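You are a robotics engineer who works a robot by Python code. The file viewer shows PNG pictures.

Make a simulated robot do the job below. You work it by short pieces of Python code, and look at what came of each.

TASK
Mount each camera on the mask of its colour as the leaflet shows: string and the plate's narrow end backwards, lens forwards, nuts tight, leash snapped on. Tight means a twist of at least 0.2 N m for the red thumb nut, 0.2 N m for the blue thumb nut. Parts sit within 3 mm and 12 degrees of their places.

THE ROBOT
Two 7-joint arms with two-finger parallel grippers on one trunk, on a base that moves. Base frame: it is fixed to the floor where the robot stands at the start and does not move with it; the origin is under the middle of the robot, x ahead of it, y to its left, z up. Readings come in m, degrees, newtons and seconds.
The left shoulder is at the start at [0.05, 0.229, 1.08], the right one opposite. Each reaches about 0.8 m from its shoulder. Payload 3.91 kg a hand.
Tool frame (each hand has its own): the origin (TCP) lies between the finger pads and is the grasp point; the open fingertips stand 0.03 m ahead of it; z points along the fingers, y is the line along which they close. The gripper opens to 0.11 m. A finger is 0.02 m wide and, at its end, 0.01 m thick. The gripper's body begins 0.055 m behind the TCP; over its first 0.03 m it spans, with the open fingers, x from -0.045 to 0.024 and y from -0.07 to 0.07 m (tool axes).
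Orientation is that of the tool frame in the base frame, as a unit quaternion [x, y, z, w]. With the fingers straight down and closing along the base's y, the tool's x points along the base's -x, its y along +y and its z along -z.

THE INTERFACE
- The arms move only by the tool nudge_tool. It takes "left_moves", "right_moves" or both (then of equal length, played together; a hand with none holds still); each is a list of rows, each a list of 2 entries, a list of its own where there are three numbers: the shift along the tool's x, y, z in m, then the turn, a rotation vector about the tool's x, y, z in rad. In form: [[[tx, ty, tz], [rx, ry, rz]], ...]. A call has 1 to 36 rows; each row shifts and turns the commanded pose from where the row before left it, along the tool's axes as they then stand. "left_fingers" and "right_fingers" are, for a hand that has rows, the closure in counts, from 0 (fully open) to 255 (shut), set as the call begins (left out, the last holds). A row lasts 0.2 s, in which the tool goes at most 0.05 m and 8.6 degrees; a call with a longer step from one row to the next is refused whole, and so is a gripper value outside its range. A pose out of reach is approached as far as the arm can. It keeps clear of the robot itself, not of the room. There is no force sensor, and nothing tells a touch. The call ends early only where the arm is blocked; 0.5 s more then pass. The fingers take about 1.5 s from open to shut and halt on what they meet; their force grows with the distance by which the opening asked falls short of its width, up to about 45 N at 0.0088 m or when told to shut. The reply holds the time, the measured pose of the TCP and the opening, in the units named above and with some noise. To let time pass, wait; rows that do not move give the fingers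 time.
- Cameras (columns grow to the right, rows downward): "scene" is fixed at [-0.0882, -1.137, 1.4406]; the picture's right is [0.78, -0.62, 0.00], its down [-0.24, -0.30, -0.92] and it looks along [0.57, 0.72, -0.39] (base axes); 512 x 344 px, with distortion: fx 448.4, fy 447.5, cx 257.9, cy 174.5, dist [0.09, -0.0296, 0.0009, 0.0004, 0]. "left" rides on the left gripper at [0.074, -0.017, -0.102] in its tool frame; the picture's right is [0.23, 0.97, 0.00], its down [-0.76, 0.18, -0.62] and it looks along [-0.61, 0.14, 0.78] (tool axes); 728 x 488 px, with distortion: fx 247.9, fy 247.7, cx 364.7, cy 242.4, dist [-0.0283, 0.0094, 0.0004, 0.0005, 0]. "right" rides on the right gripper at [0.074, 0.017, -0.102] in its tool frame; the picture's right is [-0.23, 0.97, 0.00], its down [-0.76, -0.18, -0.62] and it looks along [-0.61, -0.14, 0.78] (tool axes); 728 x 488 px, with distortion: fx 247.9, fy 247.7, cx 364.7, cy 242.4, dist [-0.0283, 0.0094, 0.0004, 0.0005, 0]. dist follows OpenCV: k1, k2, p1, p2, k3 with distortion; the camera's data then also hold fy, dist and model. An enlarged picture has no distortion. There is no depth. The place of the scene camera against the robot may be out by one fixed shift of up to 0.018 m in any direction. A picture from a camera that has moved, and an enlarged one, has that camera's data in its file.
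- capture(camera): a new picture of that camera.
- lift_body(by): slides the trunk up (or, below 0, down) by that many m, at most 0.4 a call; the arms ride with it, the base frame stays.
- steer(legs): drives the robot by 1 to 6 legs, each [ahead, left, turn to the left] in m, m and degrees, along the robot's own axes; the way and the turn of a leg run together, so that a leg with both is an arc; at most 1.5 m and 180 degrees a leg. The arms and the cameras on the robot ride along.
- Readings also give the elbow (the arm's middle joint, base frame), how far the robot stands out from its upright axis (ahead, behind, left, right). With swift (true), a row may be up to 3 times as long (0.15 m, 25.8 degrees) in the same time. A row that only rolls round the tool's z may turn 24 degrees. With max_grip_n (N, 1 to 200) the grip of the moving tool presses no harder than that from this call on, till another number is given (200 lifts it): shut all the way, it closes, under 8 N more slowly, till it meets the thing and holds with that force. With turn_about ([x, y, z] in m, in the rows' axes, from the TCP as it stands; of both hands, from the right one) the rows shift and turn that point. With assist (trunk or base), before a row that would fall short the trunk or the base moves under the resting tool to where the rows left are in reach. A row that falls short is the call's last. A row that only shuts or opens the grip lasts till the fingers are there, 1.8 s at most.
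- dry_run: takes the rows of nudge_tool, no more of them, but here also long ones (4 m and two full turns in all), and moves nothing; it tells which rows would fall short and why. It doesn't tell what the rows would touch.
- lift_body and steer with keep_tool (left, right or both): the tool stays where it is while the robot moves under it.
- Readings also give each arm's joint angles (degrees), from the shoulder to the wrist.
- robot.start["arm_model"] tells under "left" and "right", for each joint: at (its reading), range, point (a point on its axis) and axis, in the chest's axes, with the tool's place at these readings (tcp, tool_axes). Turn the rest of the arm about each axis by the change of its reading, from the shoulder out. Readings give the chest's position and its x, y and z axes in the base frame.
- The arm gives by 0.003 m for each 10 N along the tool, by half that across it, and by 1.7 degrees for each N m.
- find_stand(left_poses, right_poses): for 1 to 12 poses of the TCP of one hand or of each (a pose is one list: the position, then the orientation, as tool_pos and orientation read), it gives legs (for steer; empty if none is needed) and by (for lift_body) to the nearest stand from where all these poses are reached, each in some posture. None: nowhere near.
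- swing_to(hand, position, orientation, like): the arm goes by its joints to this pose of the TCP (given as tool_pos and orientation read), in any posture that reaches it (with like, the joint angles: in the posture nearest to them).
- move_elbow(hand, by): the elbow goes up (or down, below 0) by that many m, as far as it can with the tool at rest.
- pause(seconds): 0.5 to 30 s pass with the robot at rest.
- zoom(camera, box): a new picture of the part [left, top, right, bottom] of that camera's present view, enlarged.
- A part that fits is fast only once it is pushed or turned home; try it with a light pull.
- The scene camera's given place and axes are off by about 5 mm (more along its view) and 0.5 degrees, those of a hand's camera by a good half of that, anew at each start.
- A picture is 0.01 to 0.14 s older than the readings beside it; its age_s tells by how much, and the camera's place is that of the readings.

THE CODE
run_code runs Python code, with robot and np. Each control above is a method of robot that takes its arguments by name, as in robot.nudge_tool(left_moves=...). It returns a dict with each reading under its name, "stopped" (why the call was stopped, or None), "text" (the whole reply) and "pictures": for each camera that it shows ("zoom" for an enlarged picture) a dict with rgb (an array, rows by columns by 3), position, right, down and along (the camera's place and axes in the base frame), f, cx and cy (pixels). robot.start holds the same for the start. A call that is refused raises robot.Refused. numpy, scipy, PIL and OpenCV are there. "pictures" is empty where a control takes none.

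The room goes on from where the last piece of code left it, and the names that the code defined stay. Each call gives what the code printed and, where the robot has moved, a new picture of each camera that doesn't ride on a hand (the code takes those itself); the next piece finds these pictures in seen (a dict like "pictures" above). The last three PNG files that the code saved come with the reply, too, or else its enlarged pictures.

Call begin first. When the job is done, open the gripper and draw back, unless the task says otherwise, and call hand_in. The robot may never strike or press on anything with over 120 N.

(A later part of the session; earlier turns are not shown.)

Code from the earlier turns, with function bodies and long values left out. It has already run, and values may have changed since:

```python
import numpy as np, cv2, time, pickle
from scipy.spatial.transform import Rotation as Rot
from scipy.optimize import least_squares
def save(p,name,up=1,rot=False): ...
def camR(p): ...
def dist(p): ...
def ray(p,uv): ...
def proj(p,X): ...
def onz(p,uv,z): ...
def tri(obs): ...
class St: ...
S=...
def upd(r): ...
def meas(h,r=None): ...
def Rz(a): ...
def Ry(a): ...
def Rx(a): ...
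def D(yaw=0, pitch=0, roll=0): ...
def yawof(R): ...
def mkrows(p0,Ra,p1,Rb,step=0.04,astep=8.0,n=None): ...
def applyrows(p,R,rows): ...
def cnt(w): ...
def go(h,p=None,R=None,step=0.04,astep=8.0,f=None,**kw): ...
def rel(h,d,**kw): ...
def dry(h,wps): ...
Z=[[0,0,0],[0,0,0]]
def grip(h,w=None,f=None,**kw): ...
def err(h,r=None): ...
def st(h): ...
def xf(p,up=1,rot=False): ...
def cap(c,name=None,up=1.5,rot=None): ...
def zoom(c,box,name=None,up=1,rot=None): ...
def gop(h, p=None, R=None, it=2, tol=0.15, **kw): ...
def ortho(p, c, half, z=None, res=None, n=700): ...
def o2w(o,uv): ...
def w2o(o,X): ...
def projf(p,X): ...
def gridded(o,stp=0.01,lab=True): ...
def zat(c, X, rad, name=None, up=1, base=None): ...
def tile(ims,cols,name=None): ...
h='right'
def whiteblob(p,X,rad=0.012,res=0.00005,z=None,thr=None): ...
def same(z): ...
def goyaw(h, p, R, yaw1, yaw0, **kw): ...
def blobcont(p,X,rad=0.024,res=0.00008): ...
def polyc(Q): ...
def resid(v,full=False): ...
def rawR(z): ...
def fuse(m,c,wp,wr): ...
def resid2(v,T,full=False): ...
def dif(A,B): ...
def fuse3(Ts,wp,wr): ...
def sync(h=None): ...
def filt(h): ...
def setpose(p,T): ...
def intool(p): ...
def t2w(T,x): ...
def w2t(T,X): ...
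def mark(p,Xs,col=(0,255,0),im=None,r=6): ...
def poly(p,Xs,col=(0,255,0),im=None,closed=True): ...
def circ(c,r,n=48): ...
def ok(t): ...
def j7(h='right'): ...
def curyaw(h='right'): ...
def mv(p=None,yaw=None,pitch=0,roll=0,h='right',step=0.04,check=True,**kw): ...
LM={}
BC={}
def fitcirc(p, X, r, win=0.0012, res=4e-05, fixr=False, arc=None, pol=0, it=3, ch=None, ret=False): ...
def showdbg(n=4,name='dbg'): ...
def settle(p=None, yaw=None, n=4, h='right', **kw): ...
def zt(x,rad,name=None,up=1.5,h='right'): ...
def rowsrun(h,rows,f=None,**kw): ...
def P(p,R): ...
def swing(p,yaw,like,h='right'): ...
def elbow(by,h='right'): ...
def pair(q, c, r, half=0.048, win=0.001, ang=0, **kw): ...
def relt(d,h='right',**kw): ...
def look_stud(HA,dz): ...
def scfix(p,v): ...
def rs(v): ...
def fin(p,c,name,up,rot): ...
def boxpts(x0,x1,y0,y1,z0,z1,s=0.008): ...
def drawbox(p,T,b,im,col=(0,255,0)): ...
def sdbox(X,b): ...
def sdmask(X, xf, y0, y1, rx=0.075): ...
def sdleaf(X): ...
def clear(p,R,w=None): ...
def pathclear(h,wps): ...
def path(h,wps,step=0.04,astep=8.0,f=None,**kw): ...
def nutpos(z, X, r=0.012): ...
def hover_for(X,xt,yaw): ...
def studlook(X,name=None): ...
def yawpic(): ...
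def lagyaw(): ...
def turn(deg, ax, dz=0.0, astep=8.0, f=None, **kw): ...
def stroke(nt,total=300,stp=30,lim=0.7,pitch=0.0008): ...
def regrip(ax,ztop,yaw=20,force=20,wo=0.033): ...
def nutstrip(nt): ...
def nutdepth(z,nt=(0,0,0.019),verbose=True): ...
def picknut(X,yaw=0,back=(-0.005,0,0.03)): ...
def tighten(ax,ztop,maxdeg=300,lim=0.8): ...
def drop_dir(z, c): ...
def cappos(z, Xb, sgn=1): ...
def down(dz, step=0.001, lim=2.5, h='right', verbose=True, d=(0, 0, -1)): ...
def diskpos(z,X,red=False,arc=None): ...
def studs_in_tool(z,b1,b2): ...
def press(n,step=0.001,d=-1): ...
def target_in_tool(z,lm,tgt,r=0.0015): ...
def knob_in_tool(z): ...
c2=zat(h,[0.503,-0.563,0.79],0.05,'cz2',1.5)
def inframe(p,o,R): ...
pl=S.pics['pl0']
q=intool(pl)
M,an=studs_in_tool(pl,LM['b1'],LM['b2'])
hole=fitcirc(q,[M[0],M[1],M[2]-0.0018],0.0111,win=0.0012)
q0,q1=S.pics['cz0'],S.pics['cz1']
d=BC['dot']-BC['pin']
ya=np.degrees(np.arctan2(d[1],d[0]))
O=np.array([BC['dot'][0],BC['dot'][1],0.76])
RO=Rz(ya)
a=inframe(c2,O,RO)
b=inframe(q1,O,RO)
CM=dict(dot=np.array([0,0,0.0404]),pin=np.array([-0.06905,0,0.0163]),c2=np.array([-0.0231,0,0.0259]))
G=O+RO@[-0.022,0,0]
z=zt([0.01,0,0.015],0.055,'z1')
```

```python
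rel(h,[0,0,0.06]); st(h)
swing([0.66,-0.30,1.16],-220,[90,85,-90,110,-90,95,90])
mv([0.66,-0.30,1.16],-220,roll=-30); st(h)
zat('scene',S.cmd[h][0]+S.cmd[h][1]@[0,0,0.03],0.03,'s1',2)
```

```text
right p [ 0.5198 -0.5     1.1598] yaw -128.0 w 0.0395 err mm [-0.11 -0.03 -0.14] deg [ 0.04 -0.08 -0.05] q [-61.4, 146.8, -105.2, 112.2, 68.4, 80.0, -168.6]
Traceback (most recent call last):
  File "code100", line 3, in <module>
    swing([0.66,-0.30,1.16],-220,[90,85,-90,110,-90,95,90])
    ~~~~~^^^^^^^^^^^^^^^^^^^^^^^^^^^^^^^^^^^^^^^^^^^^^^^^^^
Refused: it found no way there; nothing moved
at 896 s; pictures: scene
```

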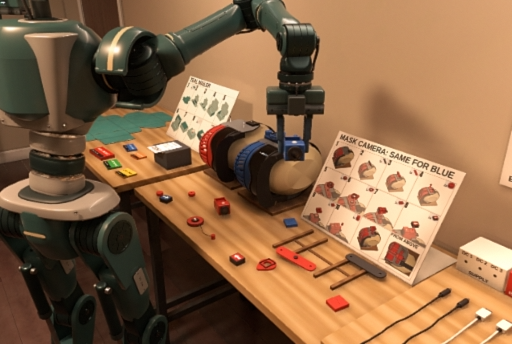

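```python
lib8=r'''
AM=robot.start['arm_model']['right']
def fk(q,chest=None):
    cp,cR=chest or (np.array(S.last['chest position']),np.array(S.last['chest axes']).T)
    R=np.eye(3);t=np.zeros(3);pts=[]
    for i in range(7):
        a=np.array(AM['axis'][i]);a=a/np.linalg.norm(a);p=np.array(AM['point'][i]);pts.append(cp+cR@(R@p+t))
        Ri=Rot.from_rotvec(a*np.radians(q[i]-AM['at'][i])).as_matrix();t=t+R@(p-Ri@p);R=R@Ri
    return cp+cR@(R@np.array(AM['tcp'])+t),cR@R@np.array(AM['tool_axes']).T,pts
QR=np.array(AM['range'])
def swivel(pts):
    s,e,w=pts[1],pts[3],pts[5];u=(w-s)/np.linalg.norm(w-s);up=np.array([0,0,1.])-u*u[2];up/=np.linalg.norm(up);rt=np.cross(u,up)
    return np.degrees(np.arctan2((e-s)@rt,(e-s)@up))
def ik(p,R,q0,sw=None,chest=None):
    def f(q):
        a,B,pts=fk(q,chest);r=[(a-p)*1000,np.degrees(Rot.from_matrix(B@R.T).as_rotvec())*3,(q-q0)*0.003]
        if sw is not None: r.append([(swivel(pts)-sw+180)%360-180])
        return np.concatenate(r)
    s=least_squares(f,np.clip(q0,QR[:,0]+.01,QR[:,1]-.01),bounds=(QR[:,0],QR[:,1]));return s.x,np.linalg.norm(s.fun[:6])
def qnow(): return np.array(S.last['right_joint angles'])
'''
open('/workdir/lib8.py','w').write(lib8); exec(lib8)
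q=qnow(); p,R,pts=fk(q); print(p,meas(h)[0],swivel(pts),pts[3],S.last['right_elbow'])
for sw in range(-30,121,15):
    q,e=ik(meas(h)[0],meas(h)[1],q,sw); print(sw,q.round(0),round(e,1),fk(q)[2][3].round(2),round(swivel(fk(q)[2])))
```

```text
[ 0.5197 -0.4995  1.1598] [ 0.5198 -0.5     1.1598] -69.60925134378337 [ 0.6367 -0.2259  1.3944] [0.6374, -0.2273, 1.3944]
-30 [ -36.  147. -104.  107.   50.   66. -157.] 18.5 [ 0.57 -0.26  1.48] -43
-15 [ -25.  147. -102.  105.   39.   61. -149.] 26.4 [ 0.54 -0.28  1.5 ] -32
0 [ -11.  147.  -98.  102.   20.   57. -132.] 35.2 [ 0.49 -0.31  1.52] -15
15 [ 18. 147. -88. 100. -24.  60. -94.] 41.1 [ 0.38 -0.37  1.51] 19
30 [ 39. 147. -82. 103. -50.  70. -73.] 34.4 [ 0.31 -0.41  1.47] 44
45 [ 53. 147. -79. 106. -62.  79. -65.] 26.9 [ 0.28 -0.43  1.42] 60
60 [ 65. 147. -77. 108. -70.  87. -60.] 19.6 [ 0.26 -0.45  1.38] 72
75 [ 75. 147. -76. 110. -76.  94. -58.] 12.3 [ 0.24 -0.45  1.34] 83
90 [ 85. 147. -75. 111. -82. 101. -57.] 5.1 [ 0.23 -0.46  1.3 ] 94
105 [ 96. 146. -75. 112. -87. 109. -56.] 0.0 [ 0.24 -0.46  1.25] 105
120 [104. 145. -74. 112. -92. 115. -56.] 2.7 [ 0.25 -0.46  1.22] 113
at 896 s; pictures: none, as the robot has not moved
```

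```python
q0=qnow()
for P_,yw in [([0.66,-0.42,1.10],-150),([0.72,-0.35,1.12],-150),([0.62,-0.55,1.05],-150)]:
    q=q0.copy(); print(P_)
    for t in np.linspace(0,1,5)[1:]:
        q,e=ik(meas(h)[0]*(1-t)+np.array(P_)*t,D(-128+(yw+128)*t),q,-70)
    for sw in range(-70,101,17):
        q,e=ik(np.array(P_),D(yw),q,sw); print(sw,q.round(0),round(e,1))
```

```text
[0.66, -0.42, 1.1]
-70 [ -48.  147.  -76.   95.   51.   66. -111.] 46.8
-53 [-33. 147. -70.  99.  32.  51. -96.] 31.4
-36 [-24. 147. -68. 102.  18.  45. -85.] 20.0
-19 [-18. 147. -66. 105.   7.  41. -75.] 10.6
-2 [-12. 147. -65. 107.  -3.  38. -67.] 2.4
15 [ -1. 143. -64. 108. -24.  40. -50.] 0.0
32 [ 15. 137. -63. 108. -45.  48. -33.] 0.0
49 [ 33. 131. -66. 108. -61.  59. -23.] 0.0
66 [ 53. 126. -71. 108. -73.  72. -17.] 0.0
83 [ 76. 123. -80. 108. -84.  86. -14.] 0.0
100 [102. 122. -92. 108. -93. 100. -14.] 0.0
[0.72, -0.35, 1.12]
-70 [-25. 147. -52.  95.   7.  52. -63.] 32.6
-53 [-22. 147. -50.  97.   0.  49. -58.] 24.1
-36 [-19. 147. -49.  99.  -5.  47. -53.] 16.8
-19 [-16. 147. -49. 101. -10.  45. -49.] 10.3
-2 [-14. 147. -48. 103. -14.  44. -45.] 4.4
15 [-10. 145. -47. 104. -22.  45. -39.] 0.0
32 [  2. 136. -44. 104. -42.  52. -23.] 0.0
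49 [ 16. 126. -44. 104. -58.  62. -13.] 0.0
66 [ 34. 117. -48. 104. -71.  75.  -7.] 0.0
83 [ 62. 109. -64. 104. -81.  88.  -3.] 0.0
100 [105. 107. -94. 104. -92. 101.  -2.] 0.0
[0.62, -0.55, 1.05]
-70 [ -66.  137.  -82.   90.   71.   67. -128.] 1.4
-53 [ -59.  136.  -82.   90.   65.   62. -126.] 0.0
-36 [ -43.  134.  -81.   90.   49.   51. -118.] 0.0
-19 [ -26.  132.  -81.   90.   28.   44. -105.] 0.0
-2 [ -8. 131. -82.  90.   3.  41. -87.] 0.0
15 [ 10. 129. -84.  90. -22.  43. -69.] 0.0
32 [ 29. 128. -86.  90. -44.  49. -55.] 0.0
49 [ 48. 128. -89.  90. -61.  59. -46.] 0.0
66 [ 68. 128. -92.  90. -76.  70. -41.] 0.0
83 [ 87. 129. -95.  90. -88.  82. -39.] 0.0
100 [ 105.  130.  -97.   90. -100.   94.  -40.] 0.0
at 896 s; pictures: none, as the robot has not moved
```

```python
def reswivel(target,stp=45):
    q=qnow(); p,R=S.cmd[h]; s0=swivel(fk(q)[2]); n=int(np.ceil(abs(target-s0)/stp)); yaw=curyaw()
    for i in range(1,n+1):
        sw=s0+(target-s0)*i/n; q,e=ik(p,R,qnow(),sw); assert e<3,(q,e)
        print('->',round(sw),q.round(0)); swing(p,yaw,q)
mv([0.62,-0.56,1.08],-160); st(h); print(swivel(fk(qnow())[2]))
reswivel(80)
```

```text
right p [ 0.6202 -0.5602  1.0799] yaw -160.0 w 0.0395 err mm [ 0.18 -0.18 -0.09] deg [-0.08 -0.12  0.03] q [-48.0, 136.0, -85.9, 87.7, 55.0, 60.1, -111.1]
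-45.083409406616234
-> -3 [ -8. 133. -84.  88.   5.  45. -79.]
right p [ 0.6199 -0.5596  1.0797] yaw -160.0 w 0.0395 err mm [0. 0. 0.] deg [0. 0. 0.] q [-6.1, 133.2, -83.9, 87.6, 2.7, 45.4, -77.8]
-> 38 [ 35. 130. -85.  87. -48.  56. -44.]
right p [ 0.6199 -0.5589  1.0788] yaw -159.9 w 0.0395 err mm [0. 0. 0.] deg [0. 0. 0.] q [32.7, 130.4, -84.5, 87.6, -46.7, 55.8, -45.0]
-> 80 [ 79. 129. -89.  88. -83.  83. -32.]
right p [ 0.6198 -0.559   1.0792] yaw -159.9 w 0.0395 err mm [0. 0. 0.] deg [0. 0. 0.] q [80.6, 128.6, -89.2, 87.6, -83.9, 83.7, -31.5]
at 904 s; pictures: scene
```

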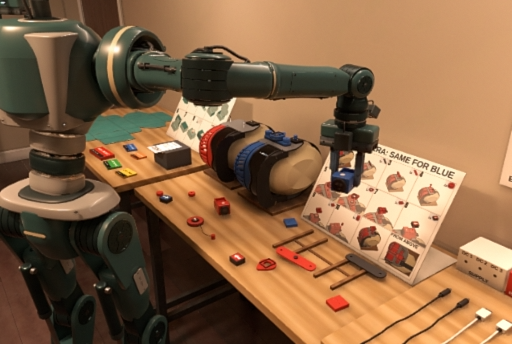

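```python
mv([0.62,-0.50,1.08],-231); mv([0.60,-0.52,1.09],-231,roll=40); st(h)
sf=zat('scene',S.cmd[h][0]+S.cmd[h][1]@[0,0,0.03],0.03,'sf',2)
z=zt([0.01,0,0.015],0.055,'ih'); q=intool(z)
a=fitcirc(q,[-0.022,0,0.0016],0.005,win=0.002,pol=-1); b=fitcirc(q,[0.047,0,0.0257],0.0011,win=0.001); print(a,b); showdbg(2)
```

```text
right p [ 0.6004 -0.5201  1.0887] yaw 128.9 w 0.0395 err mm [ 0.27 -0.07 -0.87] deg [ 0.12  0.2  -0.23] q [55.4, 116.0, -79.3, 96.3, -95.9, 103.6, 61.8]
(array([-0.0206,  0.0001,  0.0016]), np.float64(0.004958815104969406), np.float64(1.0)) (array([ 0.0489, -0.0005,  0.0257]), np.float64(0.0017427132654683737), np.float64(0.6416666666666667))
at 907 s; pictures: scene, sf.png, ih.png, dbg.png
```

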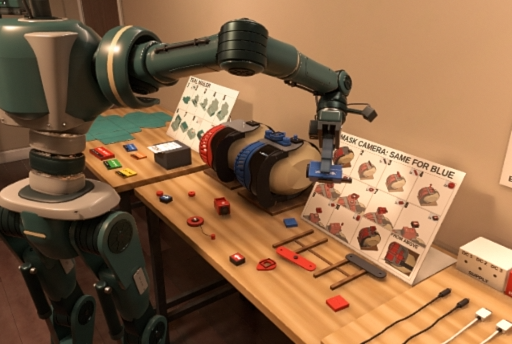

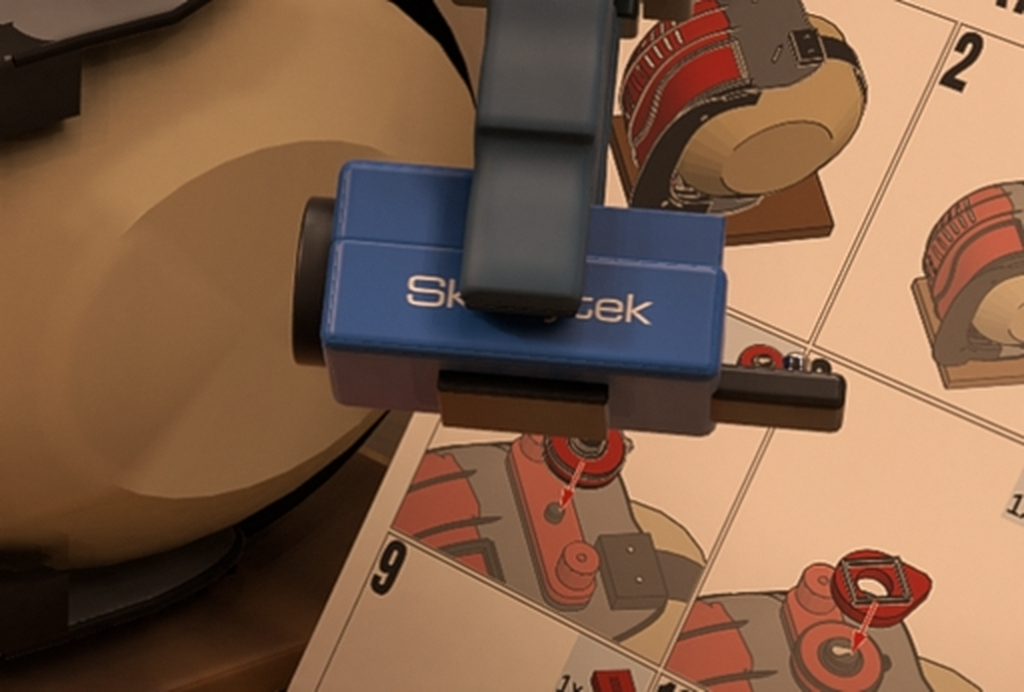

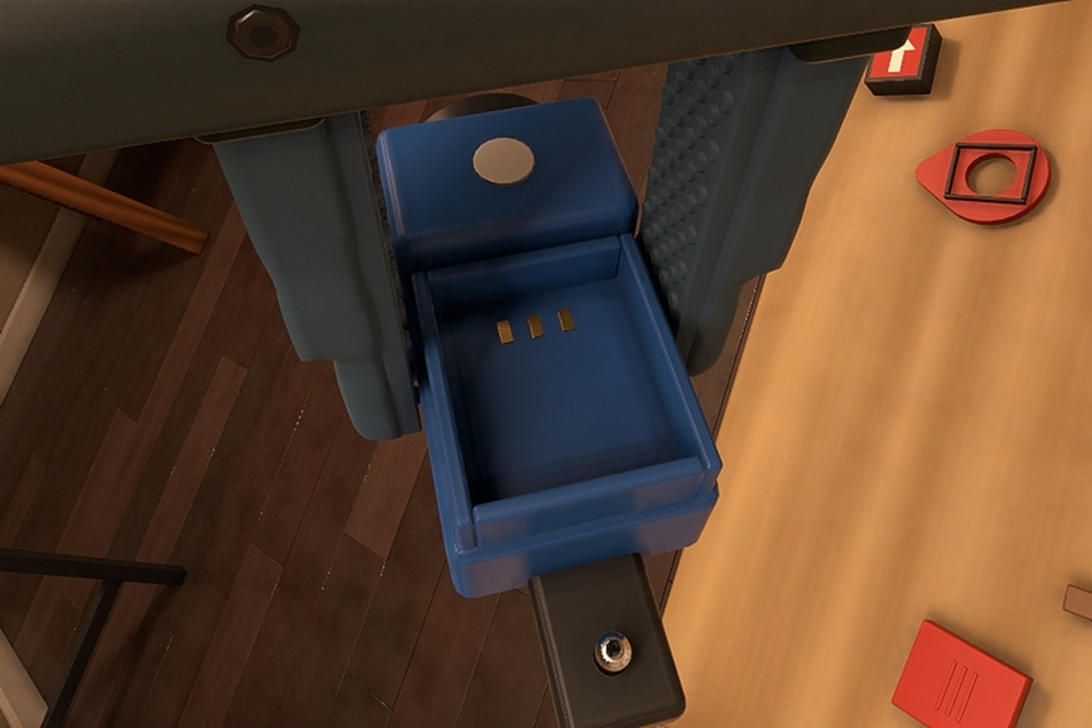

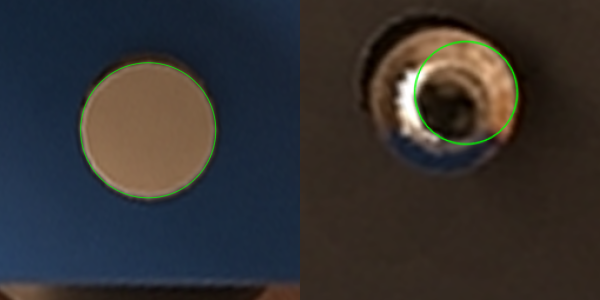

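```python
def onplane(p,uv,ax,val):
    o,d=ray(p,uv); return o+d*(val-o[ax])/d[ax]
sft=inframe(sf,S.cmd[h][0],S.cmd[h][1])
xs={k:onplane(sft,uv,1,y) for k,(uv,y) in dict(front=((326,290),0.02),back=((723.5,320),0.02),f0=((440,388),0.012),f1=((607.5,398),0.012),pin=((797.5,358),0.0),dotside=((340,200),0.02),blk=((346,162),0.02),wall=((724,220),0.018),bot=((520,362),0.02)).items()}
for k,v in xs.items(): print(k,(v*1000).round(1))
fc=(xs['f0'][0]+xs['f1'][0])/2; print('foot centre - pin',(fc-xs['pin'][0])*1000,'body centre - pin',((xs['front'][0]+xs['back'][0])/2-xs['pin'][0])*1000)
CM['c1']=np.array([-0.0231,0.005,0.0259]); CM['c3']=np.array([-0.0231,-0.005,0.0259])
def pnp(p,obs,o0,R0_,wrot=(30,30,0.5)):
    def f(v):
        R=R0_@Rot.from_rotvec(v[3:]).as_matrix(); o=o0+v[:3]
        return np.concatenate([proj(p,o+R@X)-uv for X,uv in obs]+[v[3:]*np.array(wrot)*5])
    s=least_squares(f,np.zeros(6),x_scale=0.01); v=s.x
    print('pnp res px',s.fun[:2*len(obs)].round(1),'rot deg',np.degrees(v[3:]).round(2)); return o0+v[:3],R0_@Rot.from_rotvec(v[3:]).as_matrix()
ih=intool(S.pics['ih']); RC0=np.diag([-1,1,-1.])
o,R=pnp(ih,[(CM['dot'],(503.5,161)),(CM['pin'],(613,648)),(CM['c1'],(505,331.5)),(CM['c2'],(536,326)),(CM['c3'],(566.5,320.5))],np.array([-0.022,0,0.042]),RC0)
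print(o*1000,(o+R@[-0.022,0,0])*1000)
```

```text
front [-32.9  20.   28.8]
back [36.6 20.  28.5]
f0 [-11.7  12.   42.7]
f1 [17.6 12.  42. ]
pin [49.8  0.  28.2]
dotside [-32.1  20.   11.8]
blk [-31.8  20.    4.6]
wall [35.2 18.   9.4]
bot [ 2.2 20.  39.2]
foot centre - pin -46.86282348367806 body centre - pin -47.98136760297743
pnp res px [ 0.6 -0.5  0.1 -0.2  0.1  0.7 -0.3  0.2 -0.5 -0.2] rot deg [-0.07  0.04 -0.07]
[-20.7566  -0.126   42.5145] [ 1.2434 -0.098  42.4979]
at 907 s; pictures: none, as the robot has not moved
```

```python
FT=o+R@[-0.0219,0,0]; print(FT)
PLC=np.array([0.8560,-0.0714,0.991]); PYAW=-2.5
mv([0.62,-0.45,1.12],-182.5); mv([0.84,-0.075,1.12],-182.5); st(h); print(swivel(fk(qnow())[2]))
T0=hover_for(PLC,FT,-182.5)
settle(T0+[0,0,0.008],-182.5,step=0.02); st(h)
z=zt([0.0,0,0.03],0.055,'z1'); M,an=studs_in_tool(z,LM['b1'],LM['b2']); print(M,an); showdbg(2)
a=fitcirc(intool(z),o+R@CM['dot'],0.005,win=0.001,pol=-1); print(a,o+R@CM['dot'])
```

```text
[ 0.0011 -0.0001  0.0425]
right p [ 0.8412 -0.0762  1.1217] yaw 177.5 w 0.0395 err mm [ 0.96 -0.96  1.36] deg [ 0.09 -0.19 -0.02] q [76.3, 55.1, -62.1, 79.5, -101.1, 104.6, 53.6]
107.84156261969461
right p [ 0.8552 -0.0718  1.0406] yaw 177.4 w 0.0395 err mm [ 0.35 -0.35 -0.9 ] deg [-0.23  0.12 -0.14] q [69.2, 52.7, -64.6, 74.2, -104.4, 95.0, 50.8]
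pair [  2.39 -49.2   52.11] [ 1.33 46.8  52.11] r 1.53 1.52 q 1.00 1.00
[ 0.0019 -0.0012  0.0521] -89.36735833562712
(array([-0.021 , -0.    ,  0.0021]), np.float64(0.004991390630416092), np.float64(1.0)) [-0.0208 -0.0001  0.0021]
at 916 s; pictures: scene, z1.png, dbg.png
```

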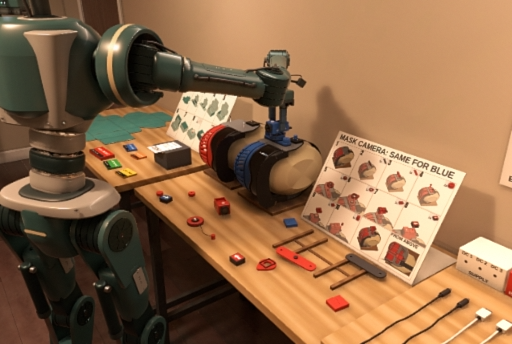

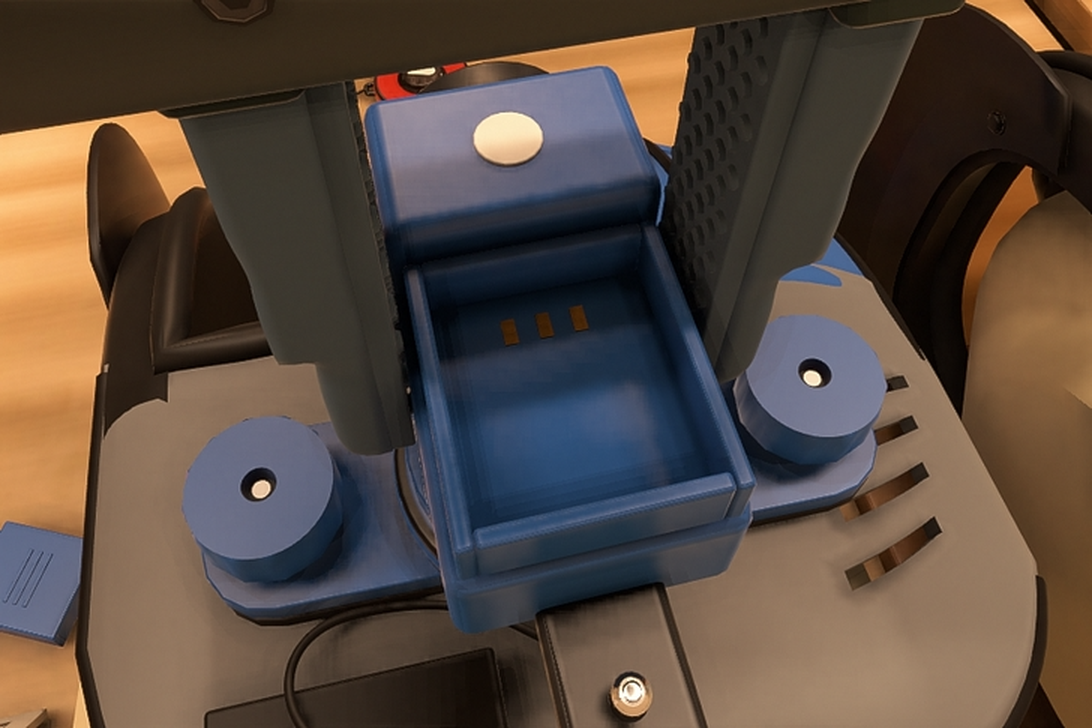

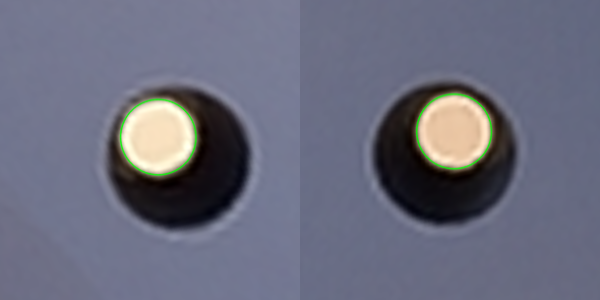

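```python
FT=np.array([0.0010,-0.0001,0.0425]); S.free=False
def cam_err():
    z=zt([0.0,0,0.04],0.055); M,an=studs_in_tool(z,LM['b1'],LM['b2']); Rw=S.cmd[h][1]
    tgt=M+Rw.T@(PLC-(LM['b1']+LM['b2'])/2); e=tgt-FT; print('err',(e*1000).round(2),'ang %.2f'%an); return e
e=M+[0.00035,0.00015,0]-FT; relt([e[0]*0.8,e[1]*0.8,0.0028]); e=cam_err()
if np.linalg.norm(e[:2])>0.0004: relt([e[0]*0.5,e[1]*0.5,0]); e=cam_err()
lag=down(0.009,lim=2.0); e=cam_err(); z=zt([0.0,0,0.03],0.055,'z1'); print(fitcirc(intool(z),o+R@CM['dot'],0.005,win=0.001,pol=-1)); zat('scene',PLC,0.03,'s1',2)
```

```text
pair [  1.13 -48.    49.93] [ 0.07 48.   49.93] r 1.52 1.52 q 1.00 1.00
err [-0.09  0.19  5.63] ang -89.37
z:lag 1037.7:-0.1 1036.7:0.8* 1035.7:1.7* 1034.7:1.9 1033.7:1.4 1032.7:2.4* | err [-0.6  0.   2.4] [-0.23  0.12 -0.14]
pair [  1.74 -48.12  45.29] [ 0.65 47.87 45.29] r 1.52 1.51 q 1.00 1.00
err [0.5  0.06 0.99] ang -89.35
(array([-0.021 , -0.    ,  0.0021]), np.float64(0.00499125127139688), np.float64(1.0))
at 919 s; pictures: scene, z1.png, s1.png
```

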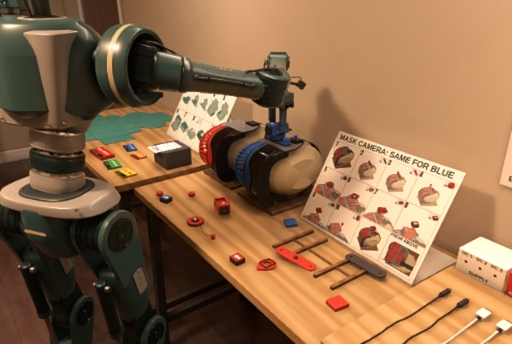

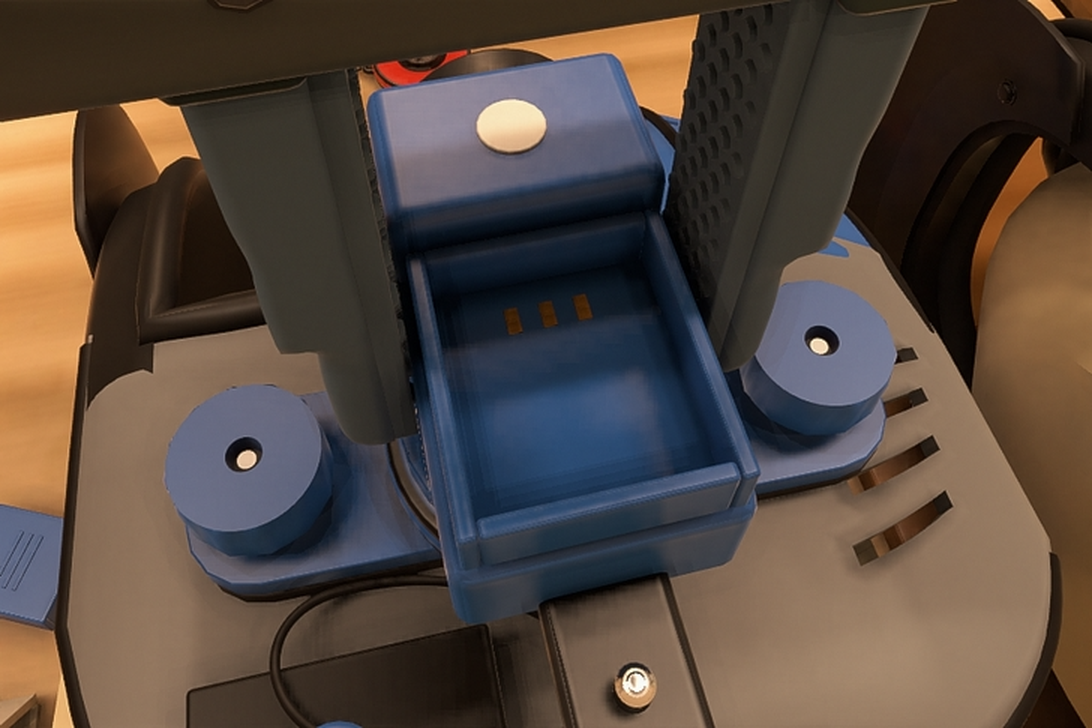

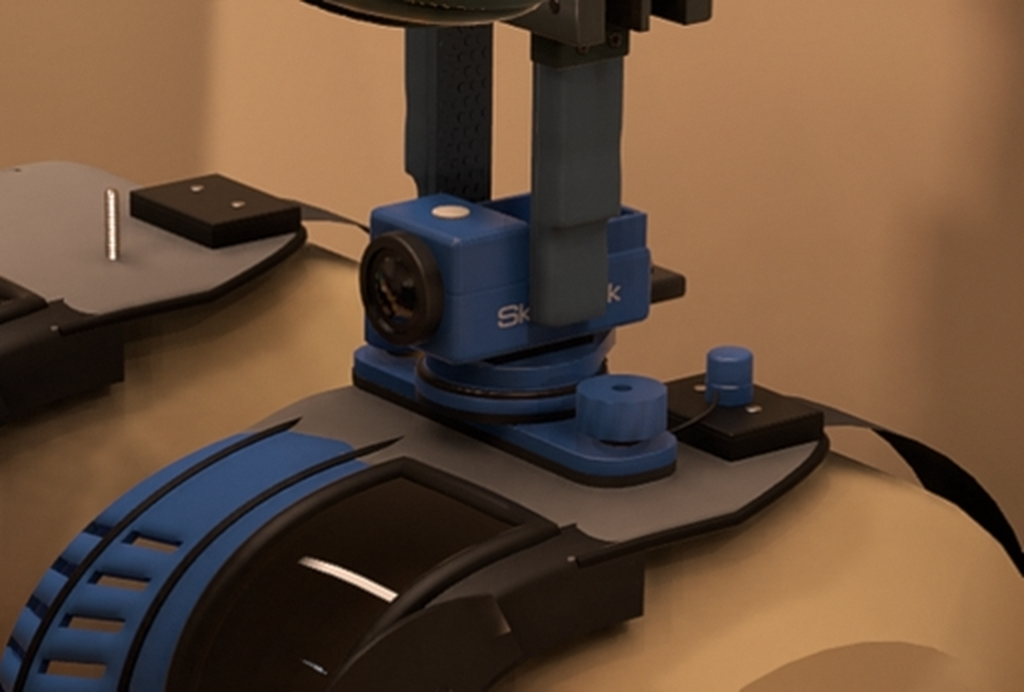

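```python
press(2); cam_err(); press(3); cam_err(); print(fitcirc(intool(zt([0.0,0,0.03],0.055)),o+R@CM['dot'],0.005,win=0.001,pol=-1))
n=int(round(err(h)[0][2]+2.3)); press(n,d=1); cam_err(); zat('scene',PLC,0.03,'s1',2)
```

```text
cmd:read(lag) 1031.7:1035.0(3.3) 1030.7:1035.0(4.3) [-0.7  0.   4.3]
pair [  1.74 -48.12  45.26] [ 0.67 47.87 45.26] r 1.53 1.52 q 1.00 1.00
err [0.5  0.06 0.96] ang -89.36
cmd:read(lag) 1029.7:1035.0(5.3) 1028.7:1035.0(6.3) 1027.7:1035.0(7.3) [-0.8  0.   7.3]
pair [  1.71 -48.08  45.27] [ 0.65 47.91 45.27] r 1.51 1.52 q 1.00 1.00
err [0.49 0.1  0.97] ang -89.37
(array([-0.0211, -0.    ,  0.0021]), np.float64(0.005015458262584615), np.float64(1.0))
cmd:read(lag) 1028.7:1035.1(6.4) 1029.7:1035.1(5.4) 1030.7:1035.1(4.4) 1031.7:1035.1(3.4) 1032.7:1035.1(2.4) 1033.7:1035.1(1.4) 1034.7:1035.1(0.4) 1035.7:1035.1(-0.6) 1036.7:1035.1(-1.6) 1037.7:1037.7(0.0) [-0.7 -1.   0. ]
pair [  1.33 -47.83  49.38] [-0.88 48.14 49.38] r 1.52 1.53 q 1.00 1.00
err [-0.47  0.34  5.08] ang -88.68
at 925 s; pictures: scene, s1.png
```

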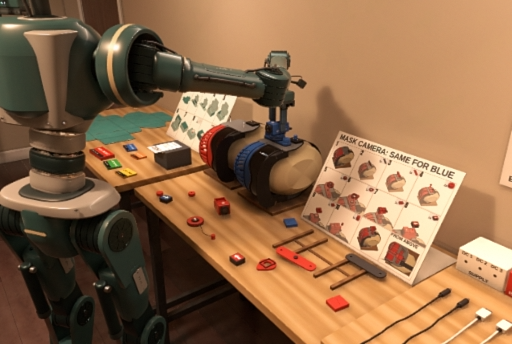

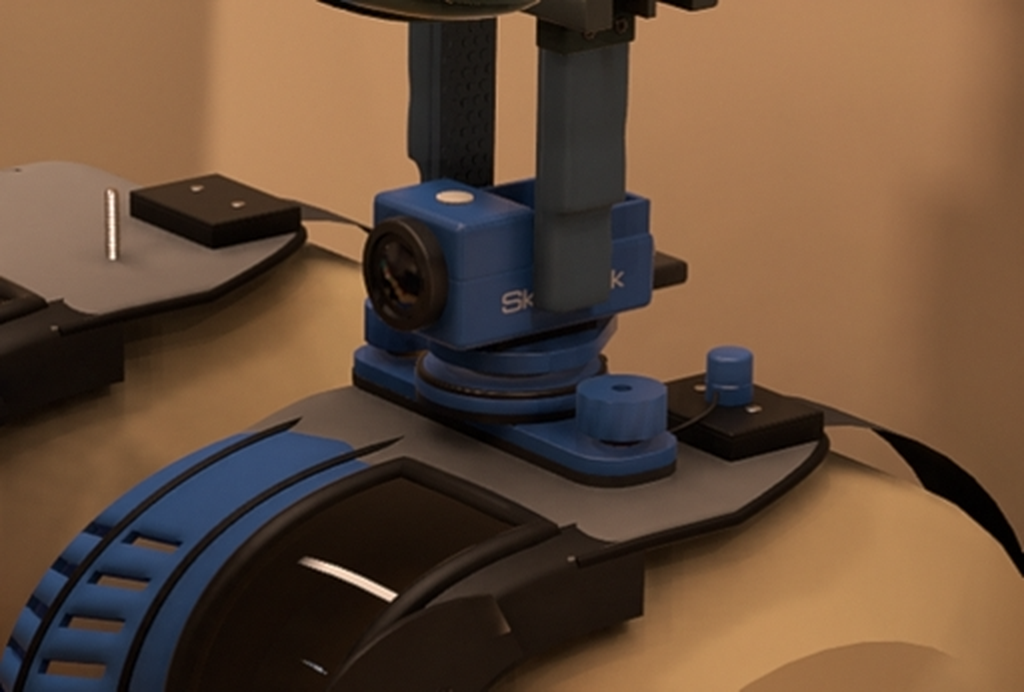

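```python
relt([-0.0003,0.0001,0]); e=cam_err()
relt([0,0,0.0055]); print(err(h)); e=cam_err()
zat('scene',PLC,0.03,'s1',2)
```

```text
pair [  2.58 -47.9   48.97] [ 0.45 48.08 48.97] r 1.50 1.52 q 1.00 1.00
err [0.82 0.28 4.67] ang -88.73
(array([-0.2473,  0.2184,  1.7021]), array([0.0025, 0.1145, 0.323 ]))
pair [  2.49 -48.02  45.14] [ 0.41 47.95 45.14] r 1.52 1.52 q 1.00 1.00
err [0.76 0.15 0.84] ang -88.75
at 926 s; pictures: scene, s1.png
```

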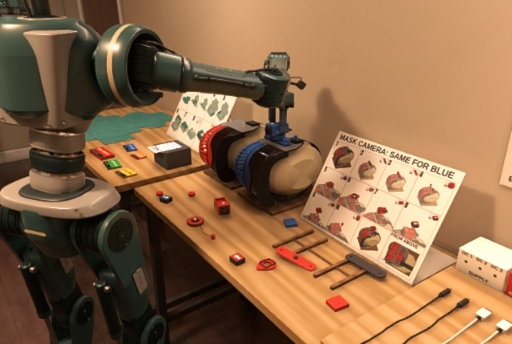

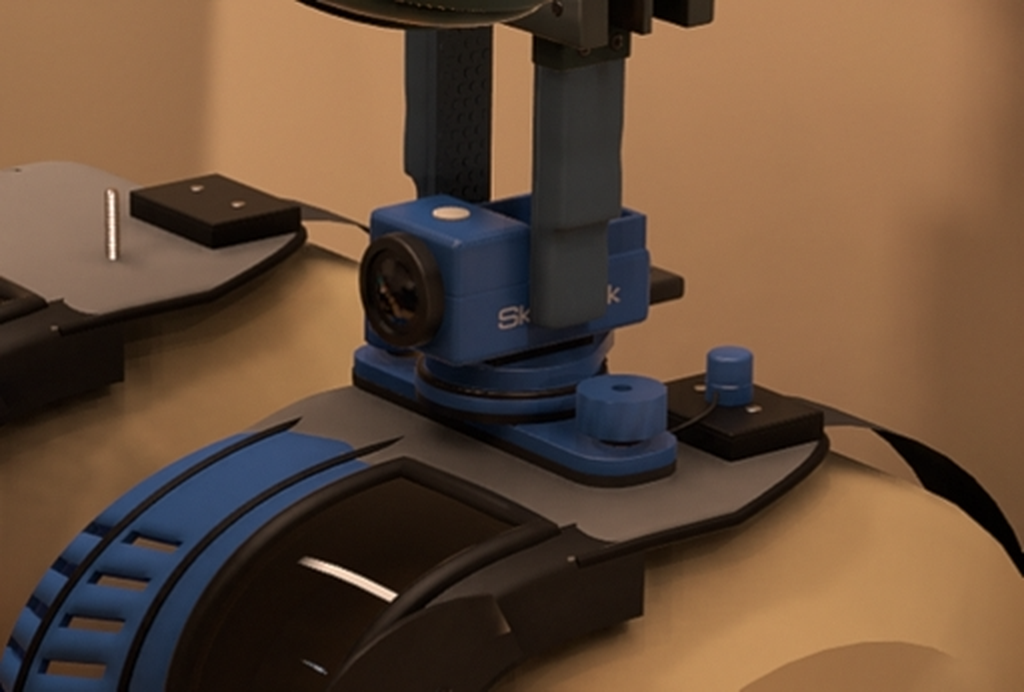

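```python
press(4); cam_err(); press(7,d=1); cam_err()
rel(h,[0,0,-0.0016]); grip(h,0.052); rel(h,[0,0,0.05],step=0.01); S.free=True; S.n[h]=2
grip(h,0.08); settle([0.865,-0.071,1.085],-182.5); z=zat(h,[0.868,-0.072,1.02],0.05,'z1',1.5)
```

```text
cmd:read(lag) 1031.2:1033.8(2.6) 1030.2:1033.8(3.6) 1029.2:1033.8(4.6) 1028.2:1033.7(5.5) [-0.2  0.3  5.5]
pair [  2.41 -47.94  44.98] [ 0.34 48.03 44.98] r 1.51 1.52 q 1.00 1.00
err [0.68 0.23 0.68] ang -88.77
cmd:read(lag) 1029.2:1033.7(4.5) 1030.2:1033.8(3.6) 1031.2:1033.8(2.6) 1032.2:1033.8(1.6) 1033.2:1033.9(0.7) 1034.2:1034.1(-0.1) 1035.2:1034.1(-1.1) [-0.6 -0.1 -1.1]
pair [  2.46 -47.94  45.8 ] [ 0.33 48.03 45.8 ] r 1.50 1.51 q 1.00 1.00
err [0.7  0.23 1.5 ] ang -88.73
at 937 s; pictures: scene, z1.png
```

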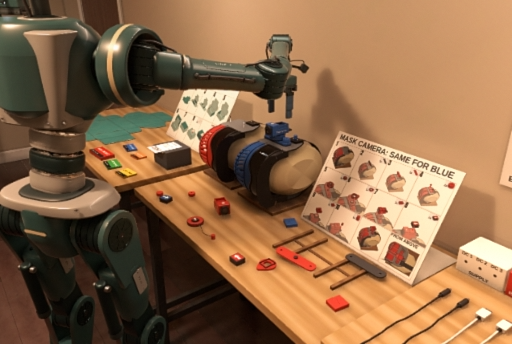

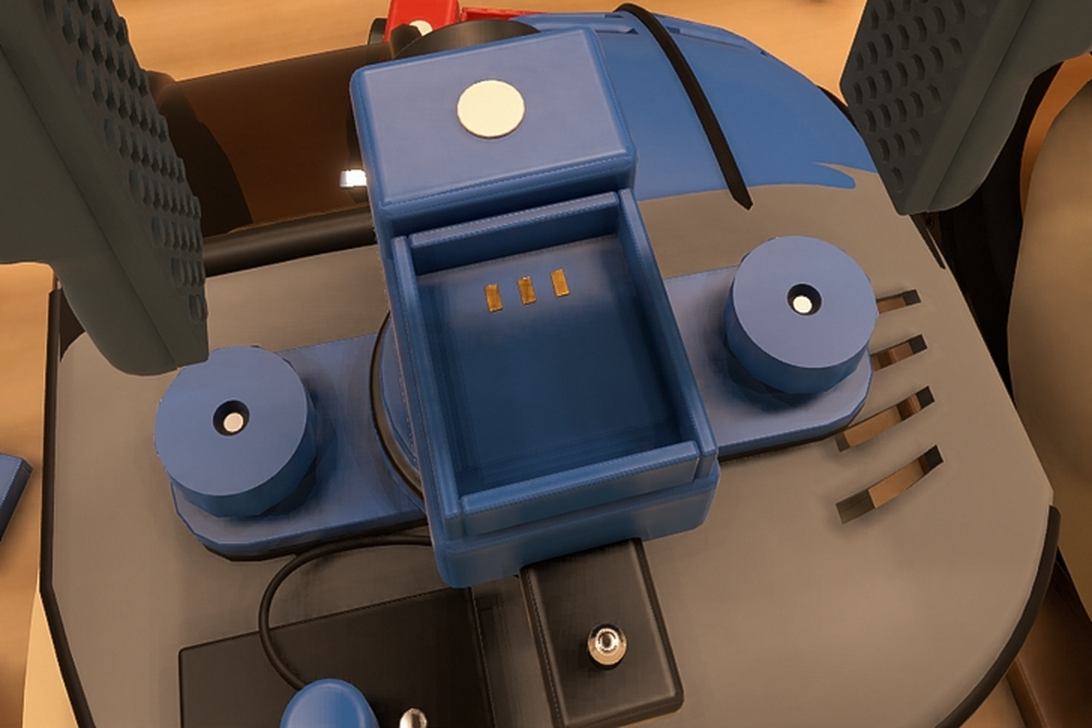

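```python
mv(T0+[0,0,0.03],-182.5); grip(h,0.052); mv(T0+[0,0,0.006],-182.5,step=0.01); mv(T0+[0,0,0.001],-182.5,step=0.005); S.free=False
print(grip(h,0.0,max_grip_n=15)); print(grip(h,0.0,max_grip_n=45)); st(h)
def cam_height(b1=None,b2=None,n=1):
    b1=LM['b1'] if b1 is None else b1; b2=LM['b2'] if b2 is None else b2
    z=zt([0.0,0,0.03],0.055); q=intool(z); x1=w2t(z['T'],b1); x2=w2t(z['T'],b2)
    A=fitcirc(q,x1,0.0015,win=0.0013,pol=-1)[0]; B=fitcirc(q,x2+[0,0,x1[2]-x2[2]],0.0015,win=0.0013,pol=-1)[0]
    o_=q['position']; s=0.096/np.linalg.norm(A-B); M=o_+((A+B)/2-o_)*s
    return M*1000
def pulltest(seq,fn=cam_height):
    for d in seq:
        rel(h,[0,0,d/1000]); print('cmd %.1f read %.1f lag %.1f'%(S.cmd[h][0][2]*1000,meas(h)[0][2]*1000,err(h)[0][2]),fn().round(2))
print(cam_height()); pulltest([-2,-2,-2,-2,3,3,1,1,1,0.7])
```

```text
0.0397
0.0394
right p [ 0.8552 -0.0718  1.0347] yaw 177.7 w 0.0394 err mm [ 0.34 -0.25  0.11] deg [ 0.01 -0.    0.18] q [68.4, 52.5, -64.4, 73.8, -104.8, 94.1, 50.2]
[ 0.5141 -0.6873 46.2859]
cmd 1032.6 read 1034.6 lag 2.0 [ 0.54 -0.67 46.22]
cmd 1030.6 read 1034.5 lag 3.9 [ 0.51 -0.64 46.16]
cmd 1028.6 read 1034.5 lag 5.9 [ 0.53 -0.59 46.1 ]
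cmd 1026.6 read 1034.5 lag 7.9 [ 0.51 -0.55 46.09]
cmd 1029.6 read 1034.5 lag 4.9 [ 0.51 -0.5  46.14]
cmd 1032.6 read 1034.6 lag 2.0 [ 0.55 -0.51 46.18]
cmd 1033.6 read 1034.6 lag 1.0 [ 0.55 -0.5  46.21]
cmd 1034.6 read 1034.7 lag 0.1 [ 0.43 -0.68 46.24]
cmd 1035.6 read 1034.7 lag -0.9 [ 0.41 -0.67 46.28]
cmd 1036.3 read 1035.0 lag -1.3 [ 0.38 -0.67 46.6 ]
at 947 s; pictures: scene, 2265_zoom.png, 2268_zoom.png, 2271_zoom.png
```

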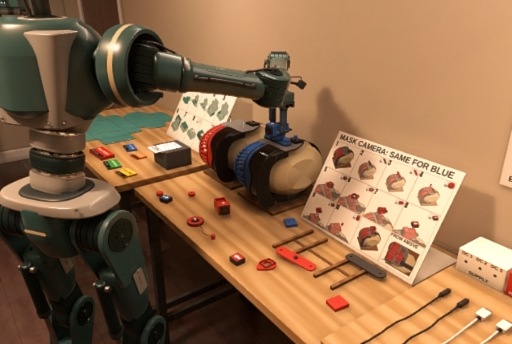

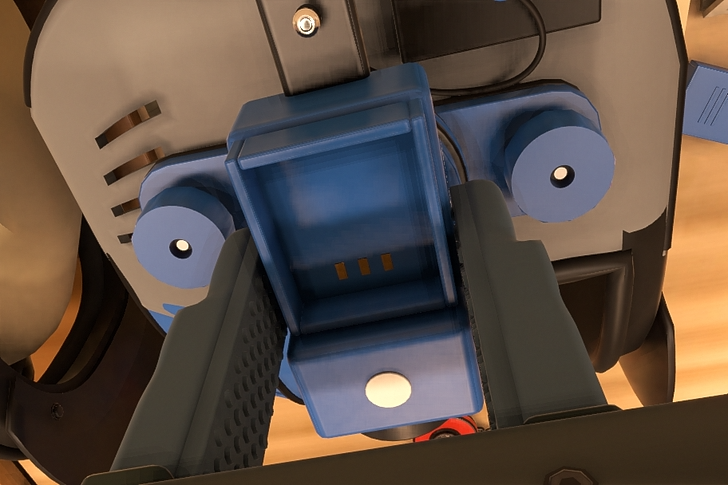

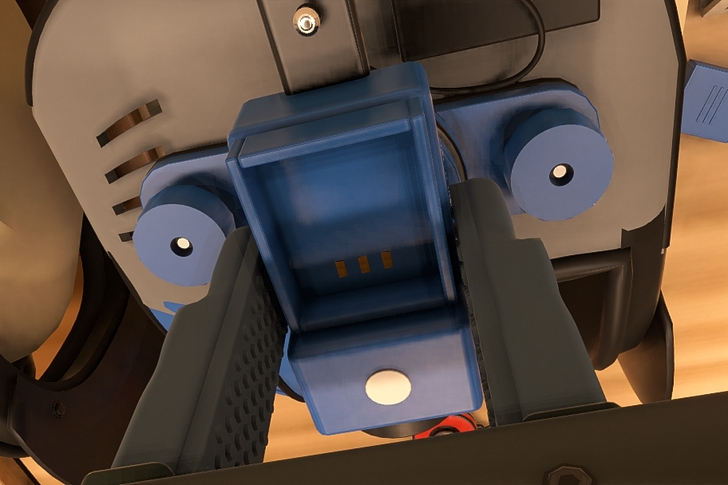

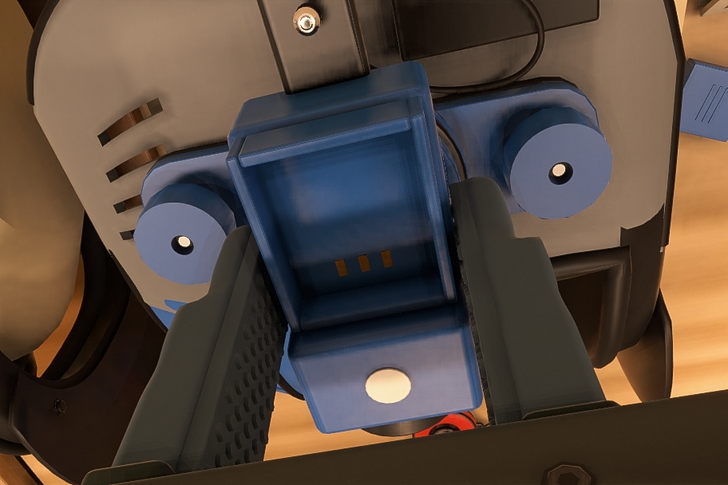

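```python
pulltest([0.5,0.5,0.5]); zat('scene',PLC,0.03,'s1',2)
```

```text
cmd 1036.8 read 1036.1 lag -0.7 [ 0.29 -0.62 47.39]
cmd 1037.3 read 1037.4 lag 0.1 [ 0.21 -0.63 48.05]
cmd 1037.8 read 1037.5 lag -0.3 [ 0.19 -0.64 48.13]
at 948 s; pictures: scene, s1.png
```

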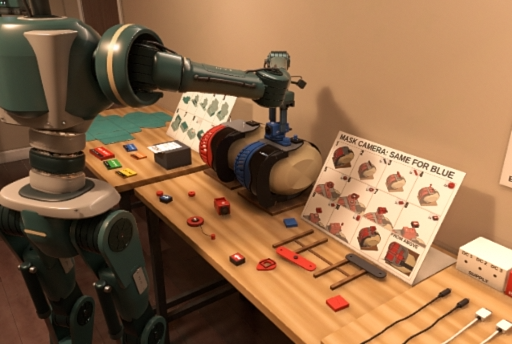

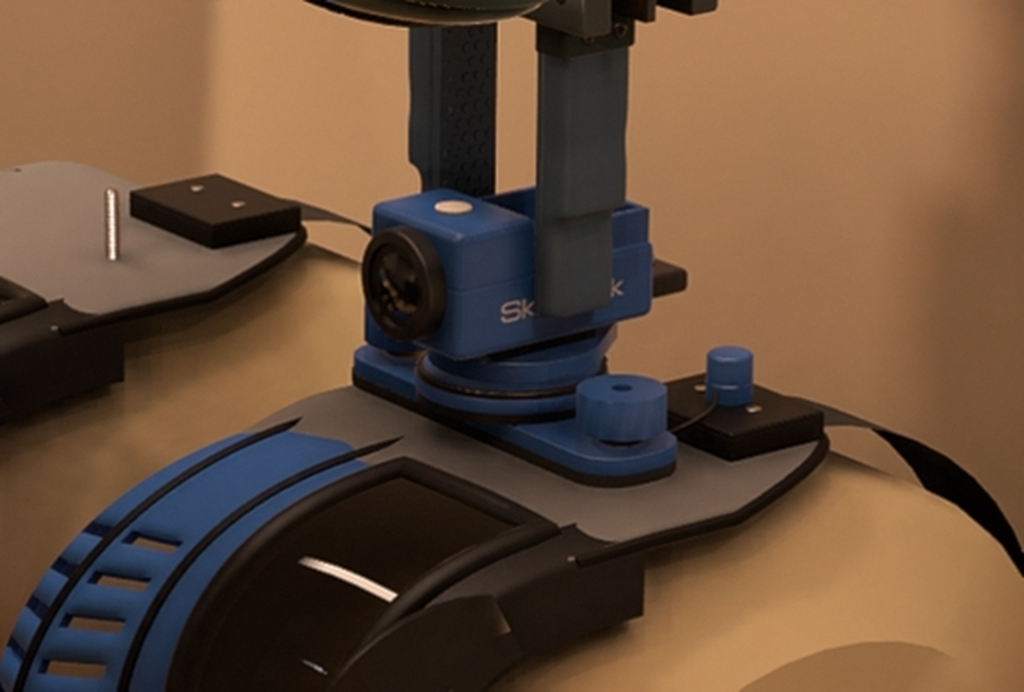

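```python
pulltest([2,2,2]); rel(h,[0,0,0.02],step=0.005); S.free=True; S.n[h]=3; rowsrun(h,[Z]*5)
zat('scene',PLC+[0,0,0.015],0.03,'s1',2); z=zt([0.0,0,0.03],0.055,'z1'); ihn=intool(z); print(fitcirc(ihn,[-0.0215,0,0.003],0.005,win=0.002,pol=-1))
```

```text
cmd 1039.8 read 1039.3 lag -0.5 [ 0.06 -0.63 50.36]
cmd 1041.8 read 1041.1 lag -0.7 [-0.09 -0.59 51.97]
cmd 1043.8 read 1043.6 lag -0.2 [-0.08 -0.57 54.63]
(array([-0.0215,  0.0001,  0.003 ]), np.float64(0.004981083104230266), np.float64(1.0))
at 952 s; pictures: scene, s1.png, z1.png
```

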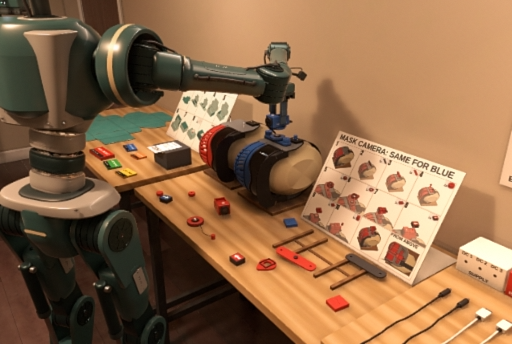

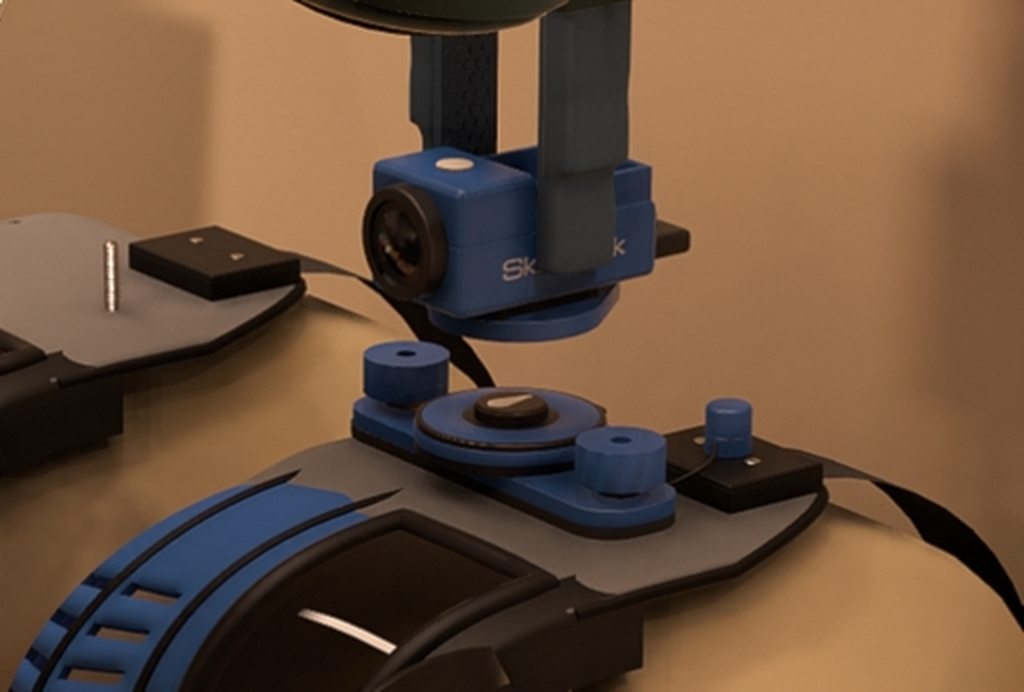

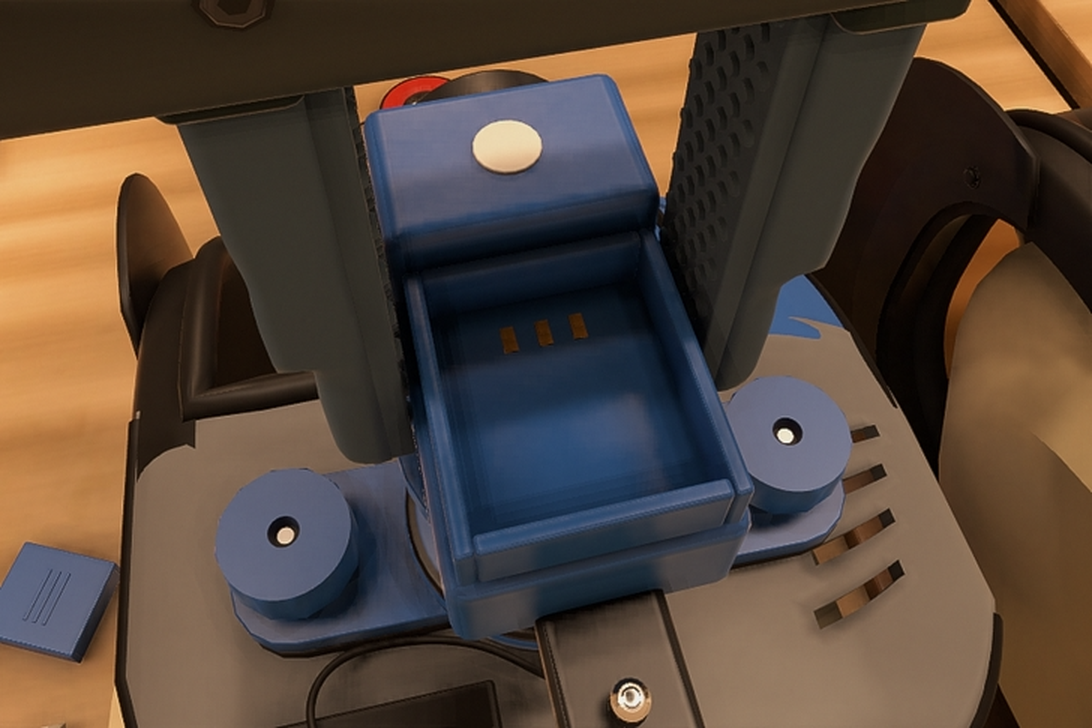

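```python
mv(T0+[0,0,0.009],-182.8,step=0.005); S.free=False
M=cam_height(); print(M,S.cmd[h][0]); relt([(M[0]-0.4)/1000*0.8,(M[1]+0.1)/1000*0.8,0.001]); M=cam_height(); print(M,S.cmd[h][0])
pulltest([-1.5,-1.5,-1.5,-1.5,-1.5,-1.5,-1.5,-1.5,-1.5]); save(np.zeros((8,8,3)),'z1.png')
```

```text
[ 0.4036 -0.7196 53.8723] [ 0.8549 -0.0716  1.043 ]
[ 0.3705 -0.68   52.2468] [ 0.8549 -0.0711  1.042 ]
cmd 1040.5 read 1039.3 lag -1.2 [ 1.13 -0.14 50.77]
cmd 1039.0 read 1038.9 lag -0.1 [ 1.04 -0.15 49.26]
cmd 1037.5 read 1037.0 lag -0.5 [ 0.93 -0.27 47.68]
cmd 1036.0 read 1036.4 lag 0.4 [ 0.97 -0.29 46.28]
cmd 1034.5 read 1036.3 lag 1.8 [ 0.94 -0.29 46.26]
cmd 1033.0 read 1036.3 lag 3.3 [ 0.95 -0.29 46.23]
cmd 1031.5 read 1036.2 lag 4.7 [ 0.91 -0.28 46.15]
cmd 1030.0 read 1036.2 lag 6.2 [ 0.84 -0.27 46.17]
cmd 1028.5 read 1036.2 lag 7.7 [ 0.82 -0.23 46.11]
at 957 s; pictures: scene, z1.png
```

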